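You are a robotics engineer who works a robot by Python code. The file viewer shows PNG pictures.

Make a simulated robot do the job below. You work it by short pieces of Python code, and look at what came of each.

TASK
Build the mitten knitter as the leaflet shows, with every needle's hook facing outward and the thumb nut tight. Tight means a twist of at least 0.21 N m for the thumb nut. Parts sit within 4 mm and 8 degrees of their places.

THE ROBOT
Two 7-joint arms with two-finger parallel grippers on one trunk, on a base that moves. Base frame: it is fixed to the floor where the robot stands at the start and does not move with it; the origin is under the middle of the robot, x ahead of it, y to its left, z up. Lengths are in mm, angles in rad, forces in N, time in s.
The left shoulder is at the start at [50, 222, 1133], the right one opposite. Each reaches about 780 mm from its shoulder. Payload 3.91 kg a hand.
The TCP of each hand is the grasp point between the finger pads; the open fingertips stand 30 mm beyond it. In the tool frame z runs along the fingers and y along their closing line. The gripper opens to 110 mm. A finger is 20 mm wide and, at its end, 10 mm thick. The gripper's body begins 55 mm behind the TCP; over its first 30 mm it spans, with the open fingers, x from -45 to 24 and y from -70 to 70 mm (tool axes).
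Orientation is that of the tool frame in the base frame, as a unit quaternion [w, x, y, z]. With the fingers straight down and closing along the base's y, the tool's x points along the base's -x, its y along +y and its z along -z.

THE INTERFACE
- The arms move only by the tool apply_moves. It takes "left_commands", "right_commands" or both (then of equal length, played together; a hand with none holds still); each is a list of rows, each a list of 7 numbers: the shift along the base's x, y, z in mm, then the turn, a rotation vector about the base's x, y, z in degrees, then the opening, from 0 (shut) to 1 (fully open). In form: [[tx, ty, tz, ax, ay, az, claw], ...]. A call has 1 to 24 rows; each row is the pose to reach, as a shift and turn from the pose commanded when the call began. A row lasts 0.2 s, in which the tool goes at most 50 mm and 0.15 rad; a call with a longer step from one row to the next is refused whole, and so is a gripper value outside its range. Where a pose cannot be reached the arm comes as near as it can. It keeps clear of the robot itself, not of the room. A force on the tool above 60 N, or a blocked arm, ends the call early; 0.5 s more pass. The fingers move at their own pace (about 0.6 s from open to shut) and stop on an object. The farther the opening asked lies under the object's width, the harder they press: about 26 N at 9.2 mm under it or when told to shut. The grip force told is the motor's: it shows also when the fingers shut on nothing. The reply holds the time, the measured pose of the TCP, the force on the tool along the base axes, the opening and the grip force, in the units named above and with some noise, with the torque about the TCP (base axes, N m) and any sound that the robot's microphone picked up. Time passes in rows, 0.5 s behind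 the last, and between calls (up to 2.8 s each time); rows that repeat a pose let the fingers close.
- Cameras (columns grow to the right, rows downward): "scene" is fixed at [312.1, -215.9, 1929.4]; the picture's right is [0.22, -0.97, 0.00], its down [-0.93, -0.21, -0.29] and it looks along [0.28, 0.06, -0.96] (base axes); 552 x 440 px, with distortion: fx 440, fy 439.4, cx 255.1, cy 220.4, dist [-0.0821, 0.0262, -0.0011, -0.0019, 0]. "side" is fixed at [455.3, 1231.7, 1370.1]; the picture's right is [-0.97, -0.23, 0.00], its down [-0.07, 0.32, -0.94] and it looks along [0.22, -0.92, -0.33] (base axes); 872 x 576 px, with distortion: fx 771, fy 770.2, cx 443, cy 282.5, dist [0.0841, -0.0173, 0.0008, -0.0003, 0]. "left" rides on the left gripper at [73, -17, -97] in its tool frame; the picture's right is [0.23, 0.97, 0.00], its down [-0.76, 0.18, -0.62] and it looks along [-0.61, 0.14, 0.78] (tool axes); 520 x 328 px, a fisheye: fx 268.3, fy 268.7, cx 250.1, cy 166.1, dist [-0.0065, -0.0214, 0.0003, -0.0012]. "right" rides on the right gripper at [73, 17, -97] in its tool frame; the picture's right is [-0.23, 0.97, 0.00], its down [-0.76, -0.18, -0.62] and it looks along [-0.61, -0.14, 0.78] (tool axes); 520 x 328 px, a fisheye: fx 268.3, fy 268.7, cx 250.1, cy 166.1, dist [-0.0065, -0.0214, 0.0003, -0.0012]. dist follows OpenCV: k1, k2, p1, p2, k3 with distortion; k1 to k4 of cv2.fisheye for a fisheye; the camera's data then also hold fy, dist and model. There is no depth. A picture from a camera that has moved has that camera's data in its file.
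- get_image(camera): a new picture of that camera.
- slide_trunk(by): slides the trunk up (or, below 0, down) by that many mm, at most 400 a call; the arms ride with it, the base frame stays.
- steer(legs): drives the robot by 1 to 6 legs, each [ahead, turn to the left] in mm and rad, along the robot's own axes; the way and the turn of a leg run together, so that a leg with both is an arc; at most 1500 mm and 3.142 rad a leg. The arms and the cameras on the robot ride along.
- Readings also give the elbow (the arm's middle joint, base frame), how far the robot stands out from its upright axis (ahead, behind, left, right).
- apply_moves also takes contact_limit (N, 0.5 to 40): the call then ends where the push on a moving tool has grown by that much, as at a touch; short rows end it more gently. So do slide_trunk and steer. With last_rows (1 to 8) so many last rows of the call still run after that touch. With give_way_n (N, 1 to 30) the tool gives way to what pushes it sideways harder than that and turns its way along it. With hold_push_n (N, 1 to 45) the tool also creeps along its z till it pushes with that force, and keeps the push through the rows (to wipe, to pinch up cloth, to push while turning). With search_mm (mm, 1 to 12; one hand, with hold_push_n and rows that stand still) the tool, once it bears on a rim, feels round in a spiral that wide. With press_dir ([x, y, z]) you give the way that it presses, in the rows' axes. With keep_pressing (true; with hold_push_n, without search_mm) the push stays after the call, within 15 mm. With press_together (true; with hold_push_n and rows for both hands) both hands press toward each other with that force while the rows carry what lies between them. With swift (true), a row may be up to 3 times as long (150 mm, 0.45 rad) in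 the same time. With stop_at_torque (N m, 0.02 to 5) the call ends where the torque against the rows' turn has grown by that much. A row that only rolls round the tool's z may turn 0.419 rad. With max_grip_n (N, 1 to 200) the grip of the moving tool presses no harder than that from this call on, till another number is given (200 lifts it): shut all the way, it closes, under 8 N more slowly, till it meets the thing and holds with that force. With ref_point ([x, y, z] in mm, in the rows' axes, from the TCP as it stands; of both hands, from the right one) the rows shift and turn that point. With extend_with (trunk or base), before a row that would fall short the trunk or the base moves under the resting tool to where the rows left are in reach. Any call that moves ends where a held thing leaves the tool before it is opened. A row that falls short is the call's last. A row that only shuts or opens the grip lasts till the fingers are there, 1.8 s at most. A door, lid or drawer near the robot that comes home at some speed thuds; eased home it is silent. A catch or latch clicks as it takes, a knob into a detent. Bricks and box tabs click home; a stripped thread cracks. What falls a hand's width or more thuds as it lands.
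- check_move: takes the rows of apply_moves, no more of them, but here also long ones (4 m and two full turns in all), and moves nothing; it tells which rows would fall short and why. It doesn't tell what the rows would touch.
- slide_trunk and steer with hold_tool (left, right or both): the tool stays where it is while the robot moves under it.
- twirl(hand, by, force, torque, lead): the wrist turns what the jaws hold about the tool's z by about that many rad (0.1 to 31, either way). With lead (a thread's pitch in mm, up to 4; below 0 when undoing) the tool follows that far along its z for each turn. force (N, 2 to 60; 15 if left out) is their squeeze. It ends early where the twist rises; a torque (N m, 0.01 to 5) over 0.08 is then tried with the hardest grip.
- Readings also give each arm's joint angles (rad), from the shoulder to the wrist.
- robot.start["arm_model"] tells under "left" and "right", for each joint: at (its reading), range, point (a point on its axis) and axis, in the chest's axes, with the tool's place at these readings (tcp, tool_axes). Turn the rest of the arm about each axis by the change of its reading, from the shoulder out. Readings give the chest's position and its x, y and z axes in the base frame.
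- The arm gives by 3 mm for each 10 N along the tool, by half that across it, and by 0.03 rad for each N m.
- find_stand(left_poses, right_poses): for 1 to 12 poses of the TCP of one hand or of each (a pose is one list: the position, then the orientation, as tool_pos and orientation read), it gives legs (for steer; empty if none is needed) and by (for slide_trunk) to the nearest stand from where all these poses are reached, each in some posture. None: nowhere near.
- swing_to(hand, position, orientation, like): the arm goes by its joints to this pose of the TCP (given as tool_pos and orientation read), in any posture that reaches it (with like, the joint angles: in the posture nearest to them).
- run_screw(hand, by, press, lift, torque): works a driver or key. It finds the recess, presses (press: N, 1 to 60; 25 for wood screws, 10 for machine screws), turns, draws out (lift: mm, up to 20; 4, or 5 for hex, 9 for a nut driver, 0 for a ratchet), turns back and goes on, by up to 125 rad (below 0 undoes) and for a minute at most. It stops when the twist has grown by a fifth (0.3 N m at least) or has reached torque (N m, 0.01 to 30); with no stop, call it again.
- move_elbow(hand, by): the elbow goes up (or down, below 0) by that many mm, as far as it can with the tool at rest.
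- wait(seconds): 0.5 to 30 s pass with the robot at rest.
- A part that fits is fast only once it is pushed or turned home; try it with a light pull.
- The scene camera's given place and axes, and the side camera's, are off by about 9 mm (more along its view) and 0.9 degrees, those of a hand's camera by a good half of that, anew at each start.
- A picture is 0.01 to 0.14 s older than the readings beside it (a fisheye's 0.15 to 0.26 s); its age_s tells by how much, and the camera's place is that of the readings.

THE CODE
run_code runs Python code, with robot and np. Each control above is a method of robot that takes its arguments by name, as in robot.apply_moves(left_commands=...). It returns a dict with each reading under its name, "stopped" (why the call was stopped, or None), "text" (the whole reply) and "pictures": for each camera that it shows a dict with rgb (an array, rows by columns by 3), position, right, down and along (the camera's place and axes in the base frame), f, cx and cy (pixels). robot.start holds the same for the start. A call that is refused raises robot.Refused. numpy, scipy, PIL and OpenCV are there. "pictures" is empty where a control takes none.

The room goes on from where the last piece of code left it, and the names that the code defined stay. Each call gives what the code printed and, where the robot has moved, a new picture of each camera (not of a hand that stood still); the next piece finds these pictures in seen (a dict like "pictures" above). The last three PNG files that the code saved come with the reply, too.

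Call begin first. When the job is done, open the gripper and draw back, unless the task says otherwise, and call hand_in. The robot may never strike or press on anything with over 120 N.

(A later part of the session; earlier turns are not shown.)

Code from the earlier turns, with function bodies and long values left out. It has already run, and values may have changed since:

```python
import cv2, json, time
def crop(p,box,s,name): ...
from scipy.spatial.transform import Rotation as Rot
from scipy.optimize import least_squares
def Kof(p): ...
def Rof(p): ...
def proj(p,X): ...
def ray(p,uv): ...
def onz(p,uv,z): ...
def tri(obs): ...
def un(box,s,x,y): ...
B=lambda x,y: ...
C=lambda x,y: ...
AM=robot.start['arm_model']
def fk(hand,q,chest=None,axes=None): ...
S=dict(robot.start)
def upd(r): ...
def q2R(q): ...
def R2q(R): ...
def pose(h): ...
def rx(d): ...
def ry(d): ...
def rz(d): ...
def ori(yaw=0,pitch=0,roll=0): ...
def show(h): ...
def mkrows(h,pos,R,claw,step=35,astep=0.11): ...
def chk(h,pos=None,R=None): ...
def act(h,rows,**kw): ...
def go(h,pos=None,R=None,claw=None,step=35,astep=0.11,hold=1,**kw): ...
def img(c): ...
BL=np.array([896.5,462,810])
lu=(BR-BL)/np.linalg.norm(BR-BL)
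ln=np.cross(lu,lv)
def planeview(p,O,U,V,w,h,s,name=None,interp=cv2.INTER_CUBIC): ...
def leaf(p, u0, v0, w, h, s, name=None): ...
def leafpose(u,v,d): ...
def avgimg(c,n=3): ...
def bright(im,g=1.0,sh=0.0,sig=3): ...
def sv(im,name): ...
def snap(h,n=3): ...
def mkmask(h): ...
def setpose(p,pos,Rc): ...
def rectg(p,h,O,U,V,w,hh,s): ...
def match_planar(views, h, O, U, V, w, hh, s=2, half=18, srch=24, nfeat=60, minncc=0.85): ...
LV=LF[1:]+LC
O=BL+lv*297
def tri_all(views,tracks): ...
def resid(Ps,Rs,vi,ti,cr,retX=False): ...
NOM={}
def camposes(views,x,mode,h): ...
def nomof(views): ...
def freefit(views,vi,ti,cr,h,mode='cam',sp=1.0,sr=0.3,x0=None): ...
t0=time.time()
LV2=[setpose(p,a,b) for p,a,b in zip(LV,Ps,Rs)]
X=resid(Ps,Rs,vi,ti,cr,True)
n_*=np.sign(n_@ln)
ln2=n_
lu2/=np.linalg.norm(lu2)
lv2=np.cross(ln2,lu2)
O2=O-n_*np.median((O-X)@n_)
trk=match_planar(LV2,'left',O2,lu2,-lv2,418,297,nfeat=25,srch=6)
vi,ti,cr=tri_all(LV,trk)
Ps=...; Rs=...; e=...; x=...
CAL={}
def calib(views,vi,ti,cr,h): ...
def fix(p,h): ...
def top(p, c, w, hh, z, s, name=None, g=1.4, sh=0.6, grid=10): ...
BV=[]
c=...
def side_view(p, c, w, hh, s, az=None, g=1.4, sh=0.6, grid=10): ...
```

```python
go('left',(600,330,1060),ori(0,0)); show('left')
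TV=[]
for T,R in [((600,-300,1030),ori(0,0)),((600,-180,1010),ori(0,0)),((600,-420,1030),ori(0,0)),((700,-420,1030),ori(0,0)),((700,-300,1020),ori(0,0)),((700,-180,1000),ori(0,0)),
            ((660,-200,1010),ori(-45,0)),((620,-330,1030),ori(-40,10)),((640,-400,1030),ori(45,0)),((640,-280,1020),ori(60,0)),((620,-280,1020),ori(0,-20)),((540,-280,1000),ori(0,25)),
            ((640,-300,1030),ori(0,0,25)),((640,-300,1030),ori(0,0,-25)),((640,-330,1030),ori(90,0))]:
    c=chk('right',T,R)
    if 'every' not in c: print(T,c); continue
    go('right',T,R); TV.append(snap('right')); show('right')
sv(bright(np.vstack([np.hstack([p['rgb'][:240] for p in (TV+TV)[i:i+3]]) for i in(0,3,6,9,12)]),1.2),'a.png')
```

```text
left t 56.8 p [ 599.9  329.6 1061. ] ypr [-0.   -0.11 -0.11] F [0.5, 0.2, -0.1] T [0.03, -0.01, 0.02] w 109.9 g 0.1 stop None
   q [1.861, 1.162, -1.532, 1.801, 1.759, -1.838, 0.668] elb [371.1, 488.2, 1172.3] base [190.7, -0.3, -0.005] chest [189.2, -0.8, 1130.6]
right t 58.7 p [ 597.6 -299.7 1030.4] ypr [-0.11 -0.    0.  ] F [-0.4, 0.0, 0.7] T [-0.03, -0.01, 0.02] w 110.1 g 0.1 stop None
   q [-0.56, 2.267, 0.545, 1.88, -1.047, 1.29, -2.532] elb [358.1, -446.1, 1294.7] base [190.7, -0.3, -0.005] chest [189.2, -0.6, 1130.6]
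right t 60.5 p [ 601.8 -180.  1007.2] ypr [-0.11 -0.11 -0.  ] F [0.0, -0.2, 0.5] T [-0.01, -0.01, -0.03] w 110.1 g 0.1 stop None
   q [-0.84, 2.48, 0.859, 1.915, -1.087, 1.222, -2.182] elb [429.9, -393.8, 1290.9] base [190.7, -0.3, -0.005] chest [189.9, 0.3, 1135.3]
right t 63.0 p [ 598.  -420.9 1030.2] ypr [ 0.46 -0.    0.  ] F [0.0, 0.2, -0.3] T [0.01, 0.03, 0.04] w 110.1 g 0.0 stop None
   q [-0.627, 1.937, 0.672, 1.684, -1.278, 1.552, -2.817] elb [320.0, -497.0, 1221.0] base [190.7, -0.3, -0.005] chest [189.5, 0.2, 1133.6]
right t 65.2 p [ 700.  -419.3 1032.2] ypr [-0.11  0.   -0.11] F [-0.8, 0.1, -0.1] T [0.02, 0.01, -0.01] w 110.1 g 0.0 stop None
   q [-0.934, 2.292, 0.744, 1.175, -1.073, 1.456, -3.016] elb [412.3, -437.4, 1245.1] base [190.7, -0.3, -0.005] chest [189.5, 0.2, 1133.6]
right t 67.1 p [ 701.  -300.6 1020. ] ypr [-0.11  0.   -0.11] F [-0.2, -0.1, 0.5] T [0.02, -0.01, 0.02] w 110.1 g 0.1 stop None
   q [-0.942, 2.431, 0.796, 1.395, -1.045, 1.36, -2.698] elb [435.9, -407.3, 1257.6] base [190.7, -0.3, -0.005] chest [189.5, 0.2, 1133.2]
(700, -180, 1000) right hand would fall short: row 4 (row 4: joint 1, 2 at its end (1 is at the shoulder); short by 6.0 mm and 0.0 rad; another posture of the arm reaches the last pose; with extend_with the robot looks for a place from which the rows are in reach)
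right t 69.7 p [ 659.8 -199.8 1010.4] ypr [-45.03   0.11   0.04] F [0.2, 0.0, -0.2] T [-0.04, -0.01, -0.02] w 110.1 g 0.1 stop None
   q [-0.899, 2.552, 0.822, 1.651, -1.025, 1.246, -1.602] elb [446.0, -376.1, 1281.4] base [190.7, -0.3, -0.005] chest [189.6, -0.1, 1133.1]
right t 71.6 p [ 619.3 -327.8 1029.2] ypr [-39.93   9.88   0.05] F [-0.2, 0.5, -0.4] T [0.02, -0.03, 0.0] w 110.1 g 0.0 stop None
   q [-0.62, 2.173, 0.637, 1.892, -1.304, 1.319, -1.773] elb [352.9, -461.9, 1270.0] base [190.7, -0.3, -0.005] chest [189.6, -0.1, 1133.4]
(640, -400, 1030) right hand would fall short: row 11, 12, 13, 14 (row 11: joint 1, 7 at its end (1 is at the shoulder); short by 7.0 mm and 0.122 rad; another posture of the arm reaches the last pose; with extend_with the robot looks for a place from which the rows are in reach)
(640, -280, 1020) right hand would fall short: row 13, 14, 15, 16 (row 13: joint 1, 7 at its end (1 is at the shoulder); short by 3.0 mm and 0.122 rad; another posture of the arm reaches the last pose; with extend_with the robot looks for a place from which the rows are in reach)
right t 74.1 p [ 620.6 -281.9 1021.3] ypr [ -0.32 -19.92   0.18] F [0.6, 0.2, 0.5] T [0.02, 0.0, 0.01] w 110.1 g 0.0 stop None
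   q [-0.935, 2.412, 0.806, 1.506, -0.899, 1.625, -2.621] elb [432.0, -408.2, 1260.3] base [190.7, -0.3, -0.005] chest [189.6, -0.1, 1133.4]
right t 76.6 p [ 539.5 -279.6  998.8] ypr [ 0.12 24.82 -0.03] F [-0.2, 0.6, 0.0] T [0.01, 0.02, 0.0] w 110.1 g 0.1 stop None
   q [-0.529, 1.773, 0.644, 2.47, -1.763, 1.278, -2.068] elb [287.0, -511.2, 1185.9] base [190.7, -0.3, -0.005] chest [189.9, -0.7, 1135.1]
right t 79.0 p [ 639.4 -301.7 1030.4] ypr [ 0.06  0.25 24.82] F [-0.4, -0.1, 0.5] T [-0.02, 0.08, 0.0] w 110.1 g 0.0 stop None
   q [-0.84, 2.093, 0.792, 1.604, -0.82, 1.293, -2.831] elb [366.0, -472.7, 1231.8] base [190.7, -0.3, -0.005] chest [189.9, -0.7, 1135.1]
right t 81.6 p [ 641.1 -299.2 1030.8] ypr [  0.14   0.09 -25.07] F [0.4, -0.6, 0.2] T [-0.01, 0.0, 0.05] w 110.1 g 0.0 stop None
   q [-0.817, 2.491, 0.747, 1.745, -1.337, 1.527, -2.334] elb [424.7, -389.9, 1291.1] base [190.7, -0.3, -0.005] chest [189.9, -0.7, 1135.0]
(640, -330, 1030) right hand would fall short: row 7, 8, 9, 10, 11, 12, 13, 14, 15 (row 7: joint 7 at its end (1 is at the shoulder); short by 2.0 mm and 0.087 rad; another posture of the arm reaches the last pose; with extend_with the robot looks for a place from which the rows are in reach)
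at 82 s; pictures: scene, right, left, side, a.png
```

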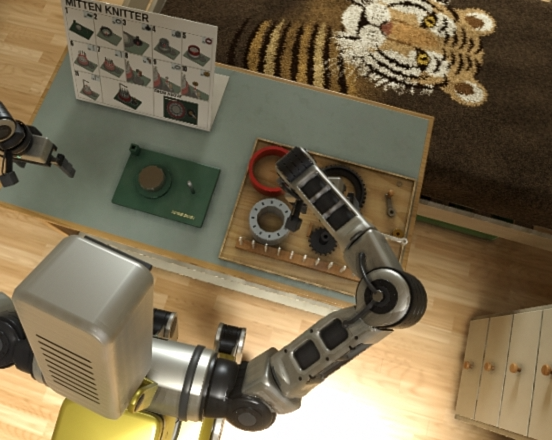

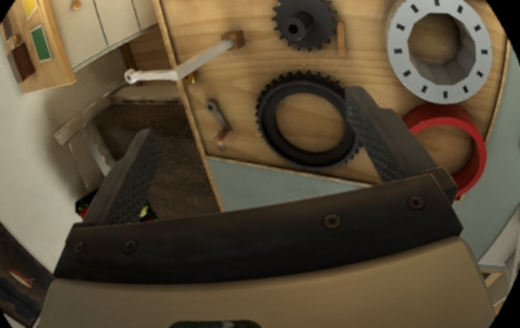

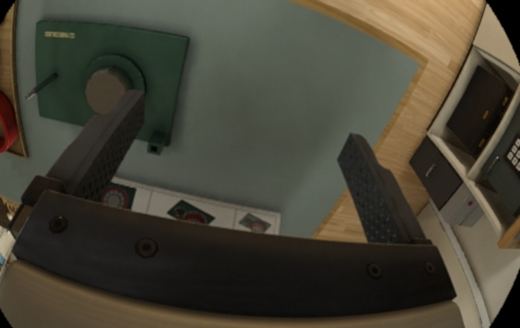

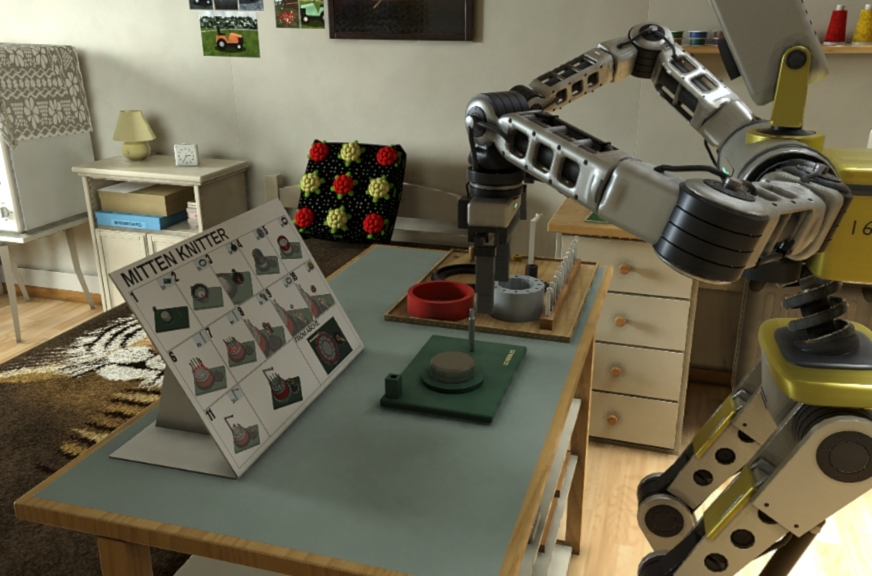

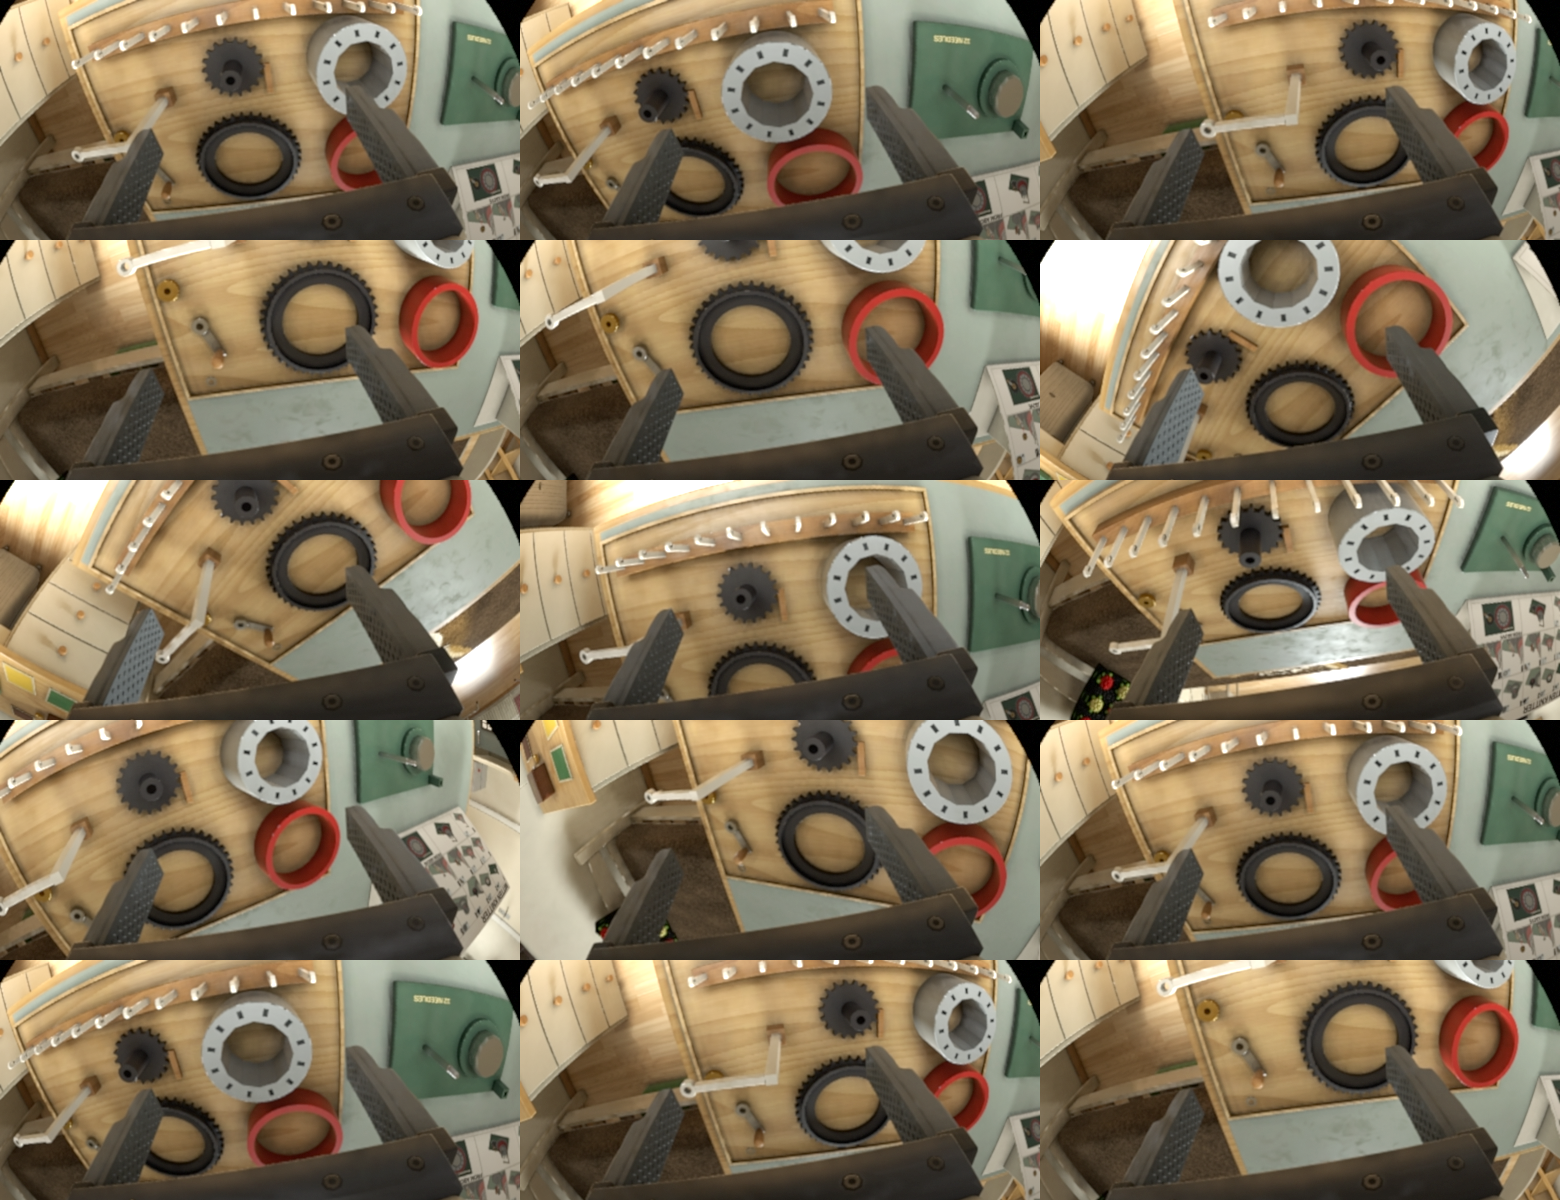

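```python
def ik(h,pos,R,q0,chest=None,head=None,w=0.02):
    chest=np.array(S['chest position']) if chest is None else np.array(chest,float)
    A=np.array(S['chest axes']) if head is None else rz(np.degrees(head)).T
    rng=np.array(AM[h]['range']); q0=np.clip(q0,rng[:,0]+.02,rng[:,1]-.02)
    def f(q):
        p,Rr,_=fk(h,q,chest,A); return np.r_[p-pos,200*Rot.from_matrix(Rr@R.T).as_rotvec(),w*(q-q0)*10]
    s=least_squares(f,q0,bounds=(rng[:,0]+.01,rng[:,1]-.01)); return s.x,np.linalg.norm(s.fun[:6]),fk(h,s.x,chest,A)[2][3]
for q0 in([1.9,0.7,1.5,1.6,-1.6,-1.6,-0.7],[2.2,0.7,1.5,1.6,-1.6,-1.6,-0.7],[1.5,1.0,1.9,1.6,-1.6,-1.6,-0.7]):
    print(ik('right',np.array([600,-300,1100.]),ori(),np.array(q0)))
go('right',(560,-330,1130),ori()); show('right')
```

```text
(array([ 2.64, -0.39,  2.48,  1.78, -2.5 , -1.23, -0.75]), np.float64(0.0007441044213928135), array([ 388.84, -121.2 , 1372.34]))
(array([ 2.64, -0.39,  2.48,  1.78, -2.5 , -1.23, -0.75]), np.float64(0.0006784504550878649), array([ 388.84, -121.2 , 1372.34]))
(array([ 2.64, -0.39,  2.48,  1.78, -2.5 , -1.23, -0.75]), np.float64(0.0007265624977711169), array([ 388.84, -121.2 , 1372.34]))
right t 82.9 p [ 559.5 -329.8 1129.4] ypr [-0.23 -0.12  0.23] F [0.2, -0.1, -0.1] T [-0.01, 0.02, -0.02] w 110.1 g 0.0 stop None
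   q [-0.473, 2.053, 0.843, 1.843, -1.068, 1.733, -2.522] elb [320.4, -474.8, 1263.9] base [190.7, -0.3, -0.005] chest [190.0, -0.5, 1135.5]
at 83 s; pictures: scene, right, side
```

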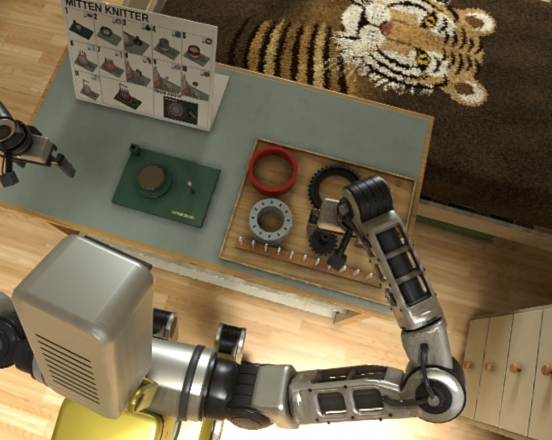

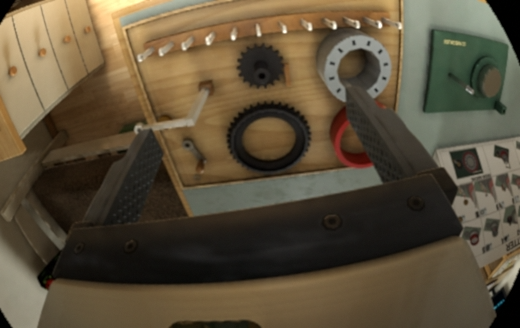

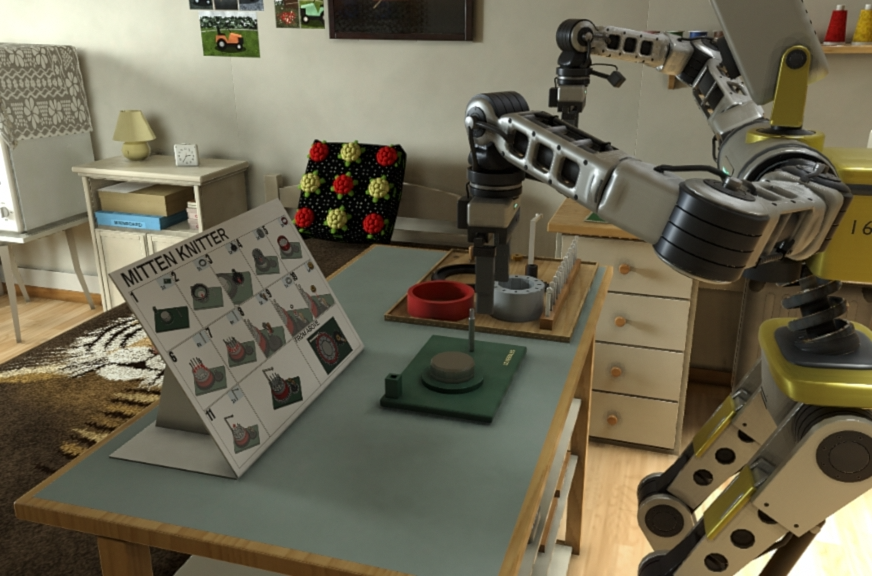

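```python
print(fk('right',S['left_joint angles'])[:2],fk('left',S['left_joint angles'])[:2])
for q0 in([1.9,0.9,-1.5,1.7,1.6,-1.7,0.7],[2.2,0.9,-1.8,1.7,1.8,-1.5,0.7],[2.4,1.0,-1.9,1.7,2,-1.3,0.7]):
    print(ik('right',np.array([560,-330,1130.]),ori(),np.array(q0),w=0.2))
```

```text
(array([ 409.81, -330.35,  -75.05]), array([[-1., -0., -0.],
       [-0.,  1.,  0.],
       [ 0.,  0., -1.]])) (array([409.71, 330.32, -74.97]), array([[-1.,  0., -0.],
       [ 0.,  1., -0.],
       [ 0., -0., -1.]]))
(array([ 2.03,  1.18, -1.5 ,  1.85,  1.9 , -2.  ,  0.74]), np.float64(0.010863196825725228), array([ 355.62, -491.1 , 1195.12]))
(array([ 2.3 ,  1.17, -1.83,  1.85,  1.96, -1.9 ,  0.7 ]), np.float64(0.0084828523358766), array([ 341.3 , -490.03, 1220.62]))
(array([ 2.47,  1.15, -2.04,  1.85,  2.01, -1.83,  0.67]), np.float64(0.00885596172692642), array([ 332.06, -487.14, 1238.34]))
at 83 s; pictures: none, as the robot has not moved
```

```python
T=np.array([560,-330,1190.]); R=ori(0,25)
print(chk('right',T,R)); go('right',T,R)
q,e,el=ik('right',T,R,np.array([2.3,1.1,-1.85,1.85,1.9,-1.6,0.7]),w=0.2); print(q,e,el)
try:
    r=upd(robot.swing_to(hand='right',position=[float(v) for v in T],orientation=R2q(R),like=[float(v) for v in q])); print(r['text'])
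except robot.Refused as ex: print('refused',ex)
```

```text
every row is in reach
[ 2.49  1.29 -1.75  2.01  1.81 -1.77  0.73] 0.007856885035942935 [ 303.58 -503.73 1213.49]
time_s: 90.2
left_tool_pos: [599.9, 328.8, 1061.6]
left_orientation: [0.0, 0.0, 1.0, 0.0]
left_wrist_force: [0.9, 0.3, -0.8]
left_torque: [-0.03, 0.01, -0.01]
left_gripper_width: 109.9
left_gripper_force: 0.1
left_joint angles: [1.862, 1.162, -1.539, 1.805, 1.759, -1.834, 0.67]
left_elbow: [372.2, 487.5, 1172.0]
right_tool_pos: [560.7, -325.6, 1188.9]
right_orientation: [0.215, -0.006, 0.977, -0.006]
right_wrist_force: [0.4, -0.3, -1.1]
right_torque: [0.05, 0.09, 0.03]
right_gripper_width: 110.1
right_gripper_force: 0.1
right_joint angles: [2.377, 1.278, -1.627, 2.007, 1.791, -1.801, 0.735]
right_elbow: [312.6, -502.1, 1210.5]
trunk travel left (down, up): [-376.0, 106.0]
robot x, y, heading: [190.7, -0.3, -0.005]
stands out: [458.0, 293.0, 549.0, 565.0]
chest position: [188.5, -0.5, 1133.1]
chest axes: [[1.0, -0.0019, 0.0], [0.0019, 1.0, 0.0002], [0.0, -0.0002, 1.0]]
at 90 s; pictures: scene, right, side
```

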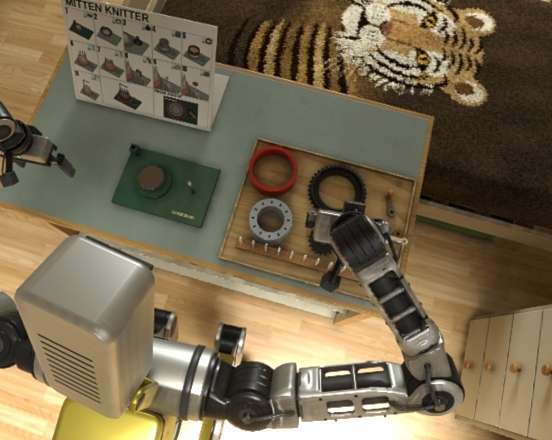

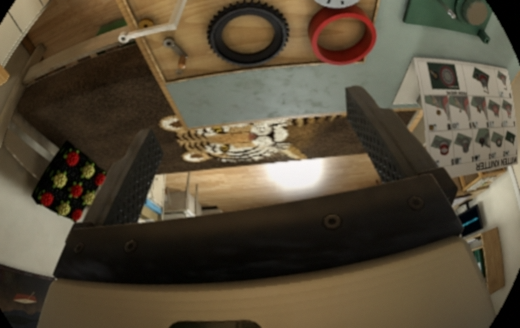

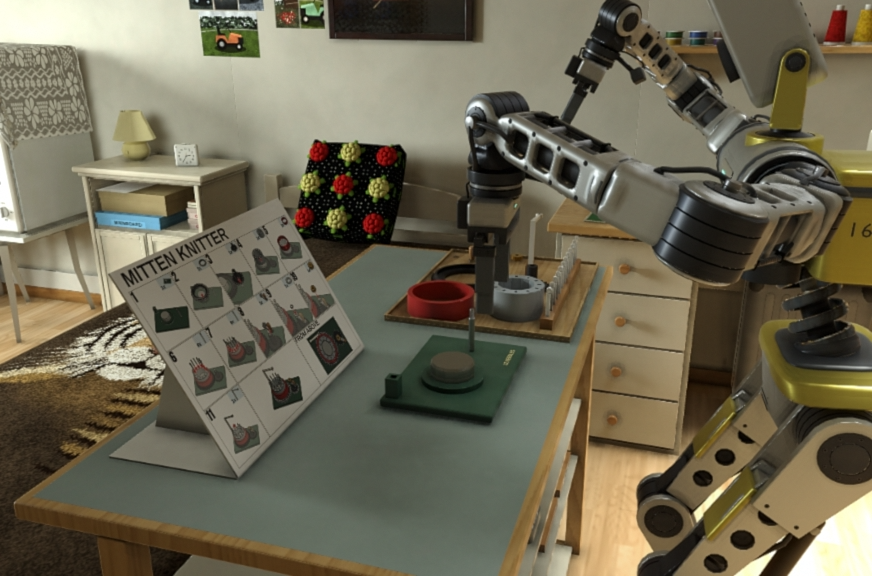

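```python
go('right',(620,-280,1050),ori(0,5))
TV2=[]
for T,R in [((640,-260,1020),ori(45,0)),((640,-220,1000),ori(90,0)),((670,-220,1000),ori(125,0)),((620,-200,990),ori(30,0)),((620,-180,1000),ori(-45,0)),((640,-160,1000),ori(-90,0)),((680,-170,1000),ori(-130,0)),((620,-180,990),ori(-20,10))]:
    c=chk('right',T,R)
    if 'every' not in c: print(T,c); continue
    go('right',T,R); TV2.append(snap('right')); show('right')
RL=[]
for T,R in [((720,20,1030),ori(20,25)),((780,70,1020),ori(30,40)),((770,90,1010),ori(0,35)),((760,90,1010),ori(-20,40)),((740,60,1000),ori(45,20)),((780,110,1030),ori(20,60)),((770,90,1010),ori(10,35,25)),((720,80,1010),ori(10,35,-20))]:
    c=chk('right',T,R)
    if 'every' not in c: print(T,c); continue
    go('right',T,R); RL.append(snap('right')); show('right')
A_=TV2+RL+TV2
sv(bright(np.vstack([np.hstack([p['rgb'][:240] for p in A_[i:i+3]]) for i in(0,3,6,9,12)]),1.2),'a.png')
```

```text
right t 94.2 p [ 641.3 -260.2 1022.6] ypr [44.92  0.41  0.08] F [0.8, 0.0, -0.2] T [0.0, 0.03, 0.02] w 110.1 g 0.0 stop None
   q [1.997, 0.915, -1.881, 1.726, 1.827, -1.56, -0.016] elb [419.4, -446.4, 1208.2] base [190.7, -0.3, -0.005] chest [189.1, -0.3, 1132.6]
right t 96.6 p [ 638.9 -219.9 1000.7] ypr [89.84 -0.24 -0.08] F [0.0, -0.8, 0.0] T [-0.04, 0.0, -0.04] w 110.1 g 0.0 stop None
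   q [1.929, 0.827, -1.861, 1.756, 1.798, -1.511, -0.684] elb [441.6, -426.7, 1201.4] base [190.7, -0.3, -0.005] chest [189.1, -0.3, 1132.3]
right t 98.9 p [ 670.3 -220.8  998.6] ypr [125.33   0.26   0.  ] F [0.3, -0.5, -0.4] T [0.03, -0.01, -0.03] w 110.1 g 0.0 stop None
   q [1.861, 0.768, -1.805, 1.604, 1.78, -1.532, -1.382] elb [458.5, -412.8, 1193.7] base [190.7, -0.3, -0.005] chest [188.5, -0.7, 1134.7]
right t 102.9 p [ 620.3 -199.3  989.6] ypr [30.13 -0.17 -0.19] F [-0.2, 0.5, -0.1] T [-0.01, 0.01, -0.03] w 110.1 g 0.1 stop None
   q [1.963, 0.808, -1.915, 1.847, 1.813, -1.452, 0.45] elb [443.5, -424.5, 1209.8] base [190.7, -0.3, -0.005] chest [189.5, -0.8, 1133.2]
right t 106.1 p [ 619.7 -178.9 1000.4] ypr [-45.18  -0.11  -0.04] F [0.4, 0.1, 0.1] T [0.0, -0.01, 0.0] w 110.1 g 0.1 stop None
   q [2.059, 0.733, -2.004, 1.833, 1.897, -1.396, 1.778] elb [450.0, -408.9, 1234.1] base [190.7, -0.3, -0.005] chest [189.5, -0.8, 1132.7]
right t 108.5 p [ 640.8 -161.4 1000.8] ypr [-89.92  -0.     0.  ] F [0.1, 0.7, -0.3] T [0.05, 0.03, -0.01] w 110.1 g 0.0 stop None
   q [2.08, 0.62, -2.07, 1.728, 1.957, -1.339, 2.525] elb [463.3, -380.1, 1247.7] base [190.7, -0.3, -0.005] chest [189.9, -0.8, 1134.4]
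right t 111.0 p [ 679.9 -169.7  998.2] ypr [-130.2     0.1     0.21] F [0.2, -0.7, -0.1] T [-0.02, 0.0, 0.03] w 110.1 g 0.0 stop None
   q [2.21, 0.449, -2.358, 1.545, 2.196, -1.19, 3.009] elb [467.8, -339.8, 1287.8] base [190.7, -0.3, -0.005] chest [189.3, 0.1, 1134.9]
right t 115.6 p [ 619.7 -179.5  992. ] ypr [-19.99   9.92  -0.12] F [-0.4, 0.2, -0.3] T [0.01, 0.04, 0.03] w 110.1 g 0.1 stop None
   q [2.14, 0.719, -2.114, 1.97, 1.731, -1.271, 1.485] elb [443.6, -406.0, 1253.1] base [190.7, -0.3, -0.005] chest [188.2, 0.1, 1135.2]
right t 118.1 p [ 720.6   20.7 1029.2] ypr [19.79 24.98  0.1 ] F [-0.2, 0.4, -0.3] T [0.0, 0.0, 0.02] w 110.1 g 0.0 stop None
   q [1.983, 0.188, -1.911, 1.454, 1.662, -1.094, 0.922] elb [512.9, -261.6, 1247.1] base [190.7, -0.3, -0.005] chest [188.2, 0.1, 1135.2]
right t 119.8 p [ 781.4   69.8 1020.9] ypr [30.25 40.09 -0.06] F [0.2, 0.7, -0.6] T [-0.03, 0.04, -0.01] w 110.1 g 0.0 stop None
   q [1.878, 0.099, -1.923, 1.276, 1.478, -0.81, 0.789] elb [523.2, -232.0, 1215.1] base [190.7, -0.3, -0.005] chest [190.1, 0.5, 1133.1]
right t 121.8 p [ 769.3   90.2 1009.1] ypr [-0.04 35.17  0.13] F [0.6, 0.9, 0.0] T [-0.01, 0.0, 0.01] w 110.1 g 0.1 stop None
   q [1.897, -0.164, -1.983, 1.073, 1.48, -1.121, 1.316] elb [517.7, -153.6, 1221.5] base [190.7, -0.3, -0.005] chest [188.4, 0.1, 1133.4]
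right t 123.5 p [ 757.9   89.6 1010.1] ypr [-19.95  39.94  -0.11] F [0.5, -0.4, -0.6] T [0.0, 0.0, 0.02] w 110.1 g 0.1 stop None
   q [1.89, -0.307, -2.018, 0.955, 1.428, -1.332, 1.648] elb [508.5, -115.2, 1214.9] base [190.7, -0.3, -0.005] chest [189.9, -0.7, 1133.1]
right t 126.7 p [ 741.9   58.5 1001.6] ypr [45.07 20.05 -0.09] F [-0.5, 0.0, 0.3] T [0.0, 0.01, 0.01] w 110.1 g 0.1 stop None
   q [1.785, 0.07, -1.765, 1.134, 1.745, -1.164, 0.267] elb [529.8, -226.4, 1191.9] base [190.7, -0.3, -0.005] chest [189.9, -0.7, 1132.9]
right t 129.2 p [ 778.9  110.2 1029. ] ypr [19.83 60.05 -0.02] F [-0.5, -1.0, -0.1] T [-0.01, 0.0, 0.04] w 110.1 g 0.1 stop None
   q [1.815, 0.01, -1.923, 1.391, 0.759, -0.89, 1.525] elb [527.5, -206.5, 1198.5] base [190.7, -0.3, -0.005] chest [189.9, -0.7, 1133.4]
right t 131.7 p [ 770.5   90.8 1010.1] ypr [ 9.91 35.09 25.25] F [0.2, 0.1, 0.0] T [-0.02, -0.02, -0.03] w 110.1 g 0.1 stop None
   q [1.712, 0.152, -1.742, 1.244, 1.546, -0.761, 0.852] elb [531.0, -251.0, 1170.3] base [190.7, -0.3, -0.005] chest [189.0, -0.8, 1135.1]
right t 134.4 p [ 720.6   80.4 1009.4] ypr [  9.58  34.76 -19.93] F [0.4, -0.3, 0.3] T [0.03, 0.01, 0.02] w 110.1 g 0.1 stop None
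   q [1.953, -0.25, -2.012, 1.18, 1.443, -1.379, 1.372] elb [504.2, -134.9, 1232.8] base [190.7, -0.3, -0.005] chest [189.0, -0.8, 1135.3]
at 134 s; pictures: scene, right, side, a.png
```

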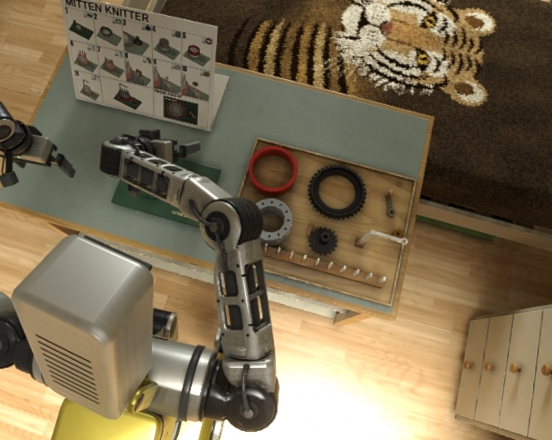

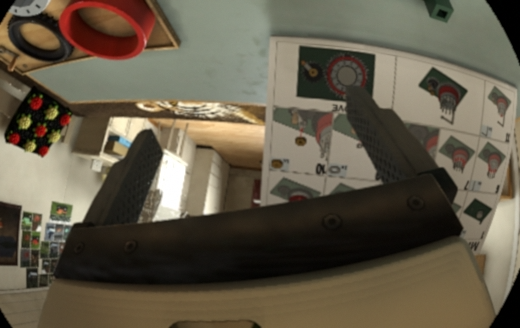

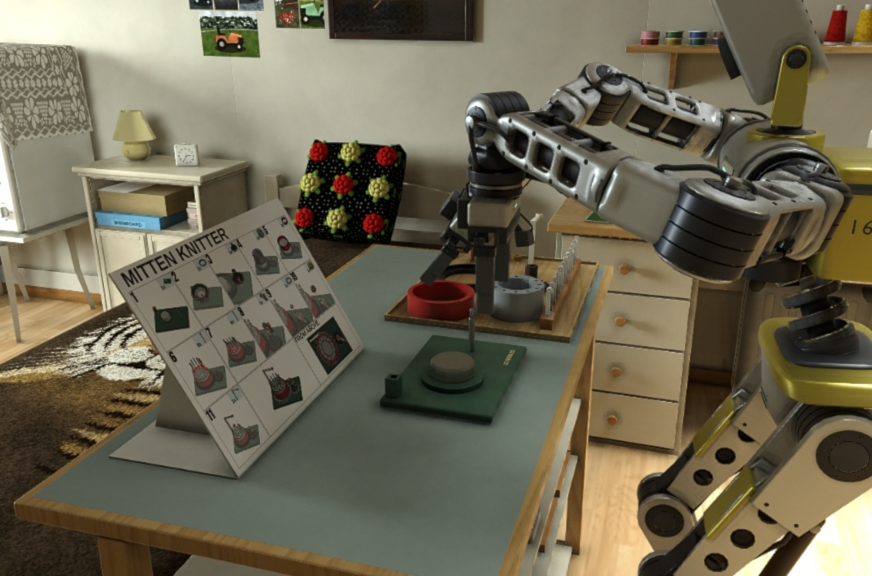

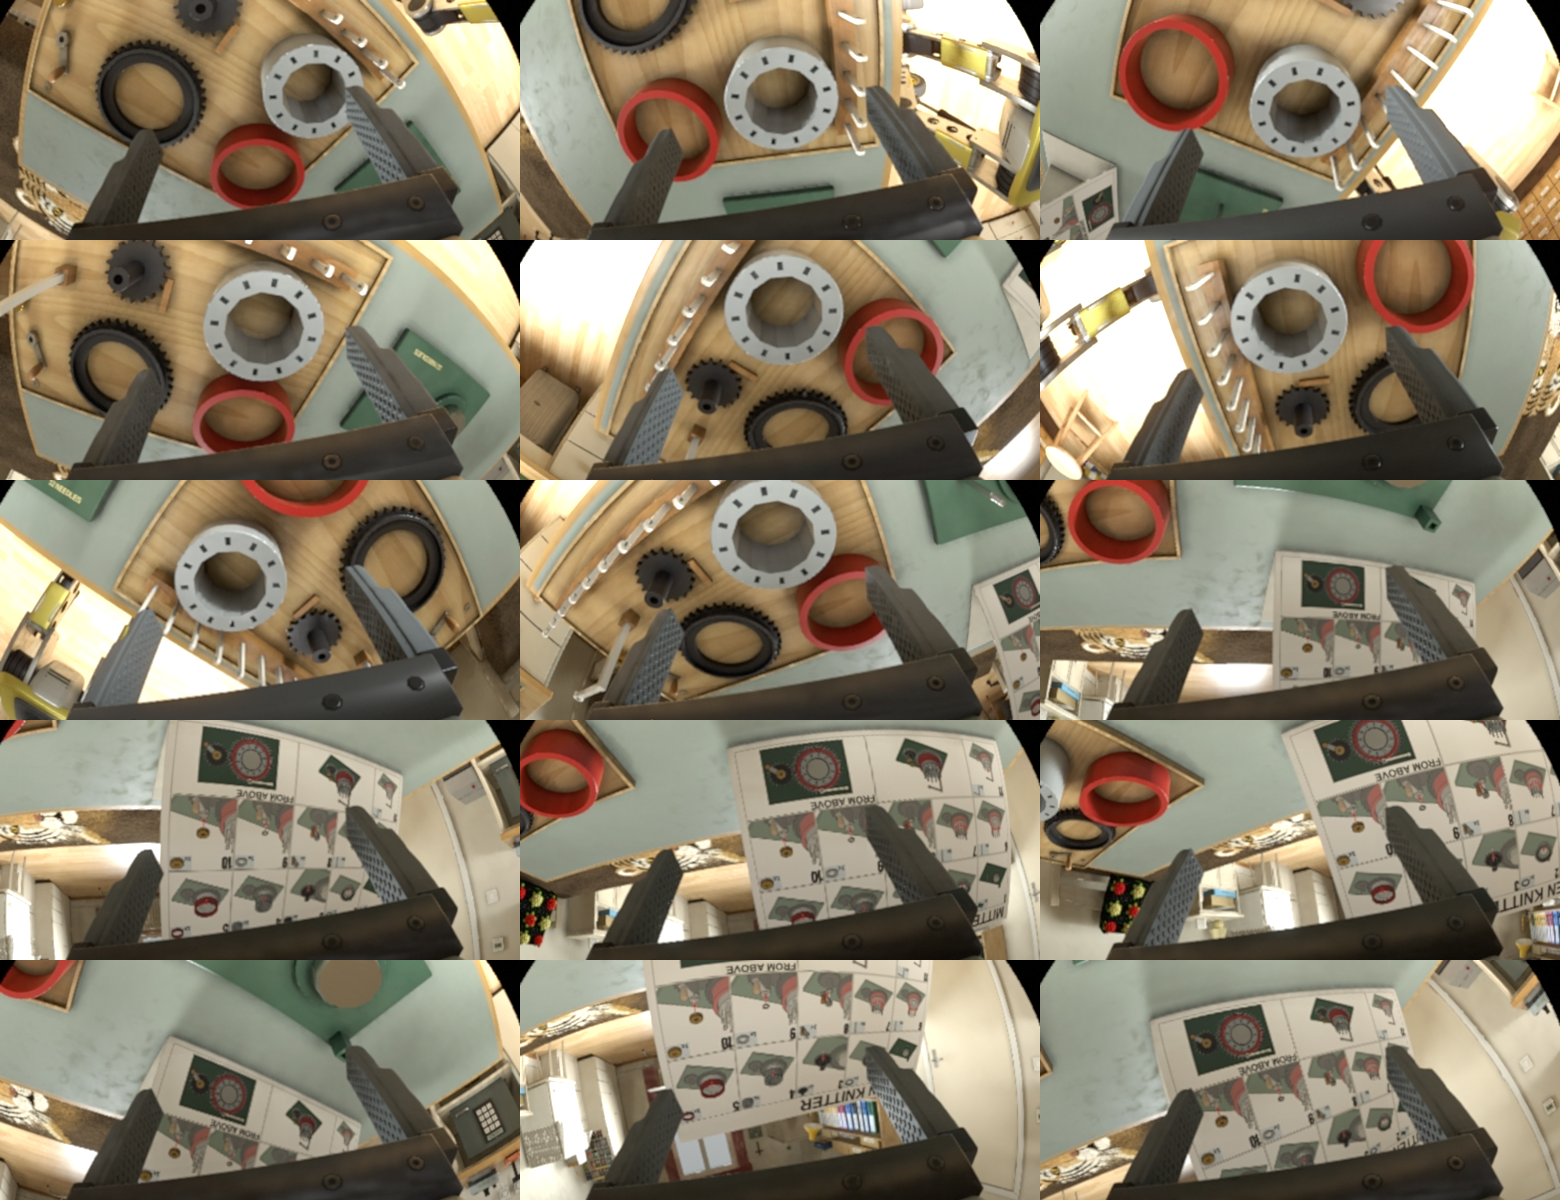

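```python
go('right',(640,-100,1050),ori(0,0))
AV=TV+TV2
sv(np.vstack([np.hstack([top(p,(640,-177),130,130,870,2.2,g=1.0) for p in (AV+AV)[i:i+5]]) for i in(0,5,10,15)]),'a.png')
NOM['right']=nomof(AV+RL); print(NOM)
```

```text
{'left': (array([ 72.4 , -16.32, -96.96]), array([[ 0.23,  0.97,  0.  ],
       [-0.76,  0.18, -0.62],
       [-0.61,  0.14,  0.78]])), 'right': (array([ 72.84,  16.5 , -96.99]), array([[-0.23,  0.97,  0.  ],
       [-0.76, -0.18, -0.62],
       [-0.61, -0.14,  0.78]]))}
at 136 s; pictures: scene, right, side, a.png
```

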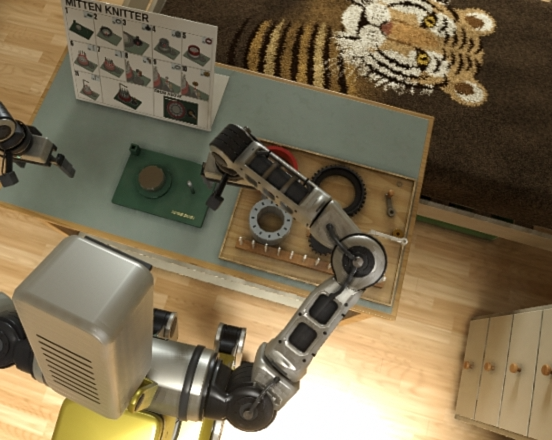

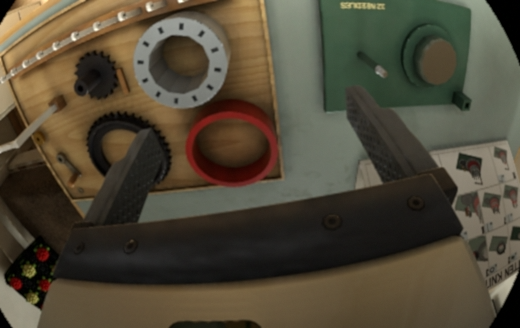

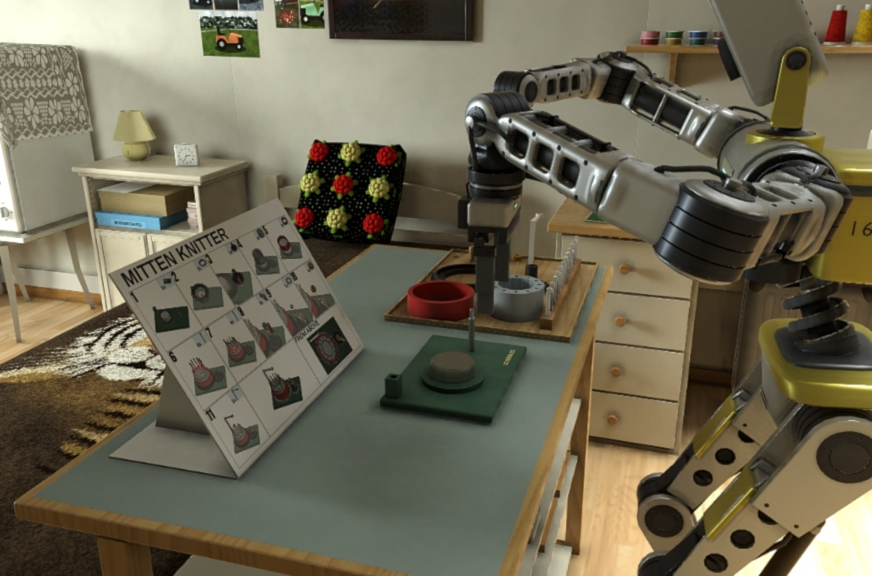

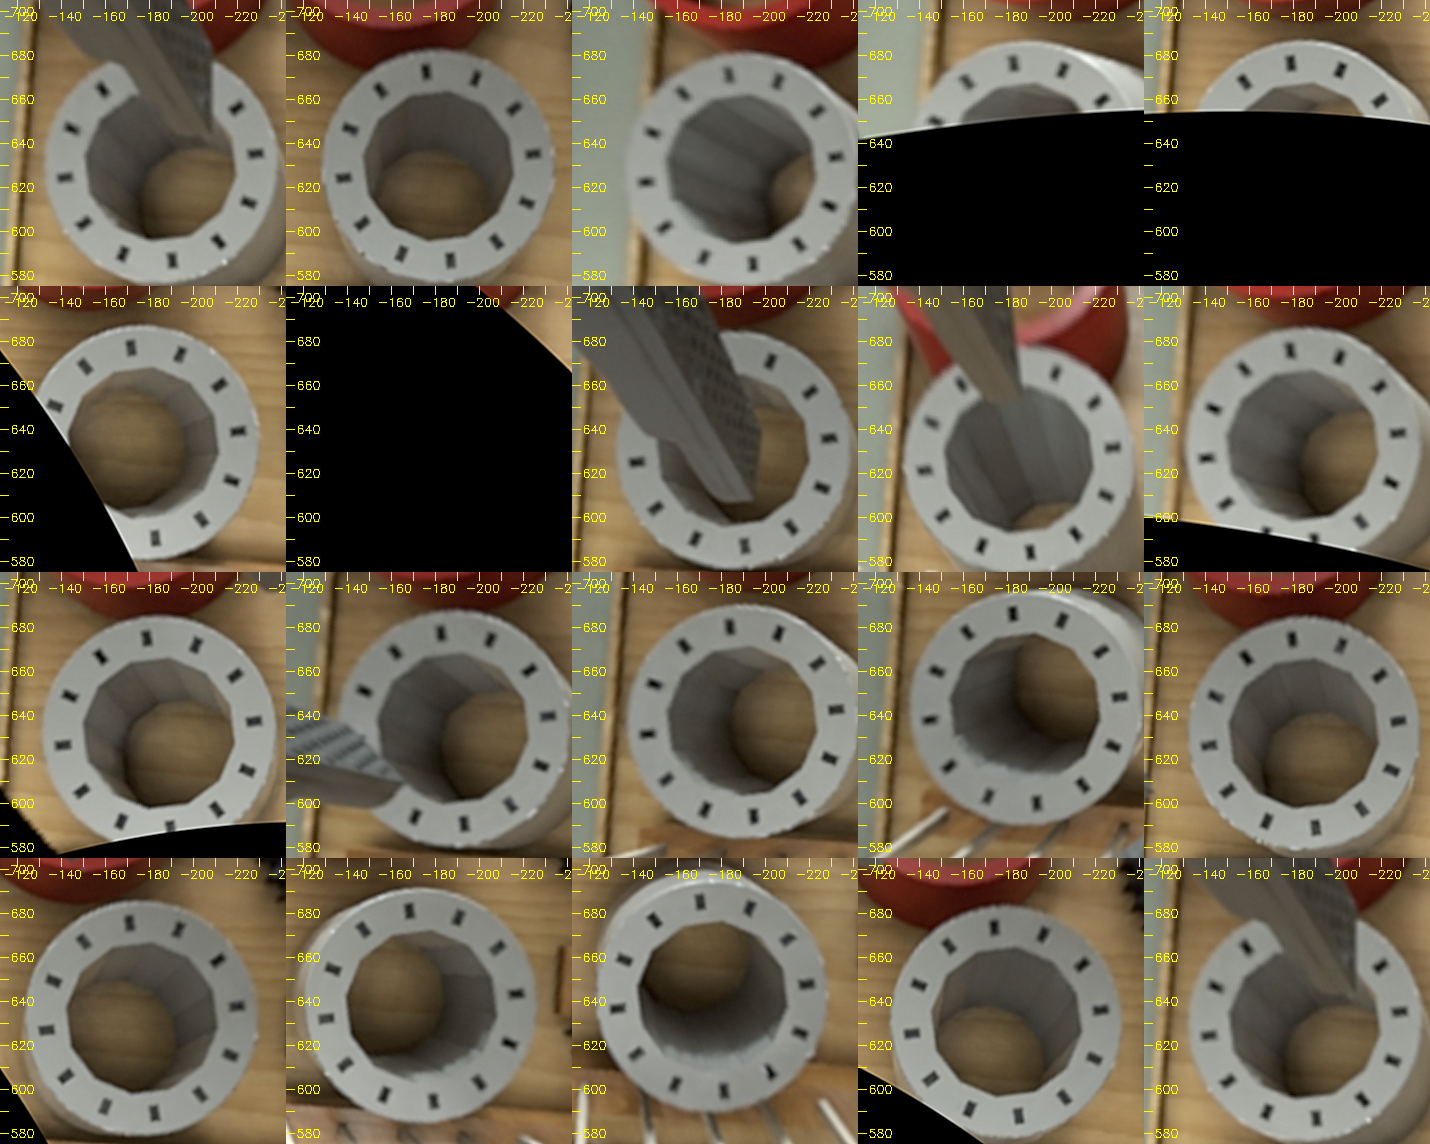

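```python
from scipy import ndimage as ndi
def slots(p,h,c,z,rad=42.5,a0=7.,srch=18,s=4,ex=None):
    W=140; O=np.array([c[0]+W/2,c[1]+W/2,z]); U=np.array([0,-1.,0]); V=np.array([-1.,0,0])
    g,m=rectg(p,h,O,U,V,W,W,s); g=g.astype(np.float32)
    cl=cv2.morphologyEx(g,cv2.MORPH_CLOSE,cv2.getStructuringElement(cv2.MORPH_ELLIPSE,(7*s+1,7*s+1)))
    d=(cl-g)/np.maximum(cl,20); m=cv2.erode(m,np.ones((5*s,5*s),np.uint8)); d[m==0]=0
    db=cv2.GaussianBlur(d,(0,0),1.2*s)
    an=np.radians(a0+30*np.arange(12)); px=(W/2-rad*np.sin(an))*s-.5; py=(W/2-rad*np.cos(an))*s-.5
    best=(-1,0,0)
    dd=np.arange(-srch*s,srch*s+1,2)
    sc_=sum(db[np.clip(np.round(py[k]+dd[:,None]).astype(int),0,W*s-1),np.clip(np.round(px[k]+dd[None,:]).astype(int),0,W*s-1)] for k in range(12))
    iy,ix=np.unravel_index(sc_.argmax(),sc_.shape); out={}
    yy,xx=np.mgrid[:W*s,:W*s]
    for k in range(12):
        x,y=px[k]+dd[ix],py[k]+dd[iy]; ok=True
        for it in range(3):
            w=np.hypot(xx-x,yy-y)<5.0*s
            if (m[w]==0).any() or d[w].max()<0.2: ok=False;break
            ww=np.clip(d-0.3*d[w].max(),0,0.35*d[w].max())*w
            x,y=(ww*xx).sum()/ww.sum(),(ww*yy).sum()/ww.sum()
        if ok and 8<(ww>0).sum()/s/s<50 and np.hypot(x-px[k]-dd[ix],y-py[k]-dd[iy])<3*s: out[k]=proj(p,O+U*(x+.5)/s+V*(y+.5)/s)[0]
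    return out
SL=[slots(p,'right',(637,-180),870) for p in AV]; print([len(s) for s in SL])
use=[i for i,s in enumerate(SL) if len(s)>=7]
RV=[AV[i] for i in use]; trkR=[[(j,SL[i][k]) for j,i in enumerate(use) if k in SL[i]] for k in range(12)]
vi,ti,cr=tri_all(RV,trkR); calib(RV,vi,ti,cr,'right')
x,(Ps,Rs)=freefit(RV,vi,ti,cr,'right',sp=.7,sr=.12); X=resid(Ps,Rs,vi,ti,cr,True); print(X,X.mean(0),np.linalg.norm(X-X.mean(0),axis=1), np.median(np.linalg.norm(resid(Ps,Rs,vi,ti,cr).reshape(-1,3),axis=1)))
RLf=[fix(p,'right') for p in RL]
tl=match_planar(RLf,'right',O2,lu2,-lv2,418,297,nfeat=25,srch=8)
RV2=RV+RL; trk2=trkR+[[(j+len(RV),uv) for j,uv in t] for t in tl]
vi,ti,cr=tri_all(RV2,trk2); calib(RV2,vi,ti,cr,'right')
x,(Ps,Rs)=freefit(RV2,vi,ti,cr,'right',sp=.7,sr=.12); X=resid(Ps,Rs,vi,ti,cr,True); print(X[:12].mean(0),np.median((X[12:]-O2)@ln2))
```

```text
[8, 12, 12, 2, 3, 8, 0, 9, 10, 10, 7, 10, 12, 12, 12, 12, 12, 12, 11]
cam [ 1.47  3.4  -1.12  0.44 -0.03 -0.1 ] [0.35 0.37 0.36 0.04 0.04 0.08]
tool [ 1.93  2.93 -1.98  0.47  0.03 -0.02] [0.37 0.34 0.53 0.04 0.04 0.09]
[[ 681.95 -175.39  866.11]
 [ 673.2  -153.82  866.09]
 [ 654.78 -139.56  866.17]
 [ 631.75 -136.36  866.15]
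 [ 610.26 -145.22  866.16]
 [ 595.98 -163.56  866.09]
 [ 592.83 -186.64  866.16]
 [ 601.55 -208.23  866.26]
 [ 619.93 -222.45  866.16]
 [ 642.99 -225.62  866.11]
 [ 664.53 -216.82  866.08]
 [ 678.84 -198.42  866.06]] [ 637.38 -181.01  866.13] [44.92 44.96 44.96 45.   44.9  44.93 44.91 45.   44.97 44.97 44.94 44.96] 0.07967236517762152
cam [ 1.26  3.99 -1.77  0.43 -0.08 -0.02] [0.51 0.38 0.41 0.04 0.04 0.07]
tool [ 1.98  2.99 -1.92  0.47  0.03 -0.02] [0.53 0.35 0.57 0.04 0.04 0.09]
[ 637.3  -181.03  866.78] -1.1552991186930606
at 136 s; pictures: none, as the robot has not moved
```

```python
AF=[fix(p,'right') for p in AV]
sv(np.vstack([np.hstack([top(AF[i],(765,-315),190,190,822,2.7,g=2.0) for i in ii]) for ii in((0,3,4),(5,11,12))]),'a.png')
sv(np.vstack([np.hstack([top(AF[i],(625,-315),110,110,822,4.5,g=2.0) for i in ii]) for ii in((0,7,8),(10,16,17))]),'b.png')
sv(np.vstack([np.hstack([top(AF[i],(781,-157),160,160,847,3.2,g=1.3) for i in ii]) for ii in((3,5,9),(11,12,13))]),'c.png')
```

```text
at 136 s; pictures: a.png, b.png, c.png
```

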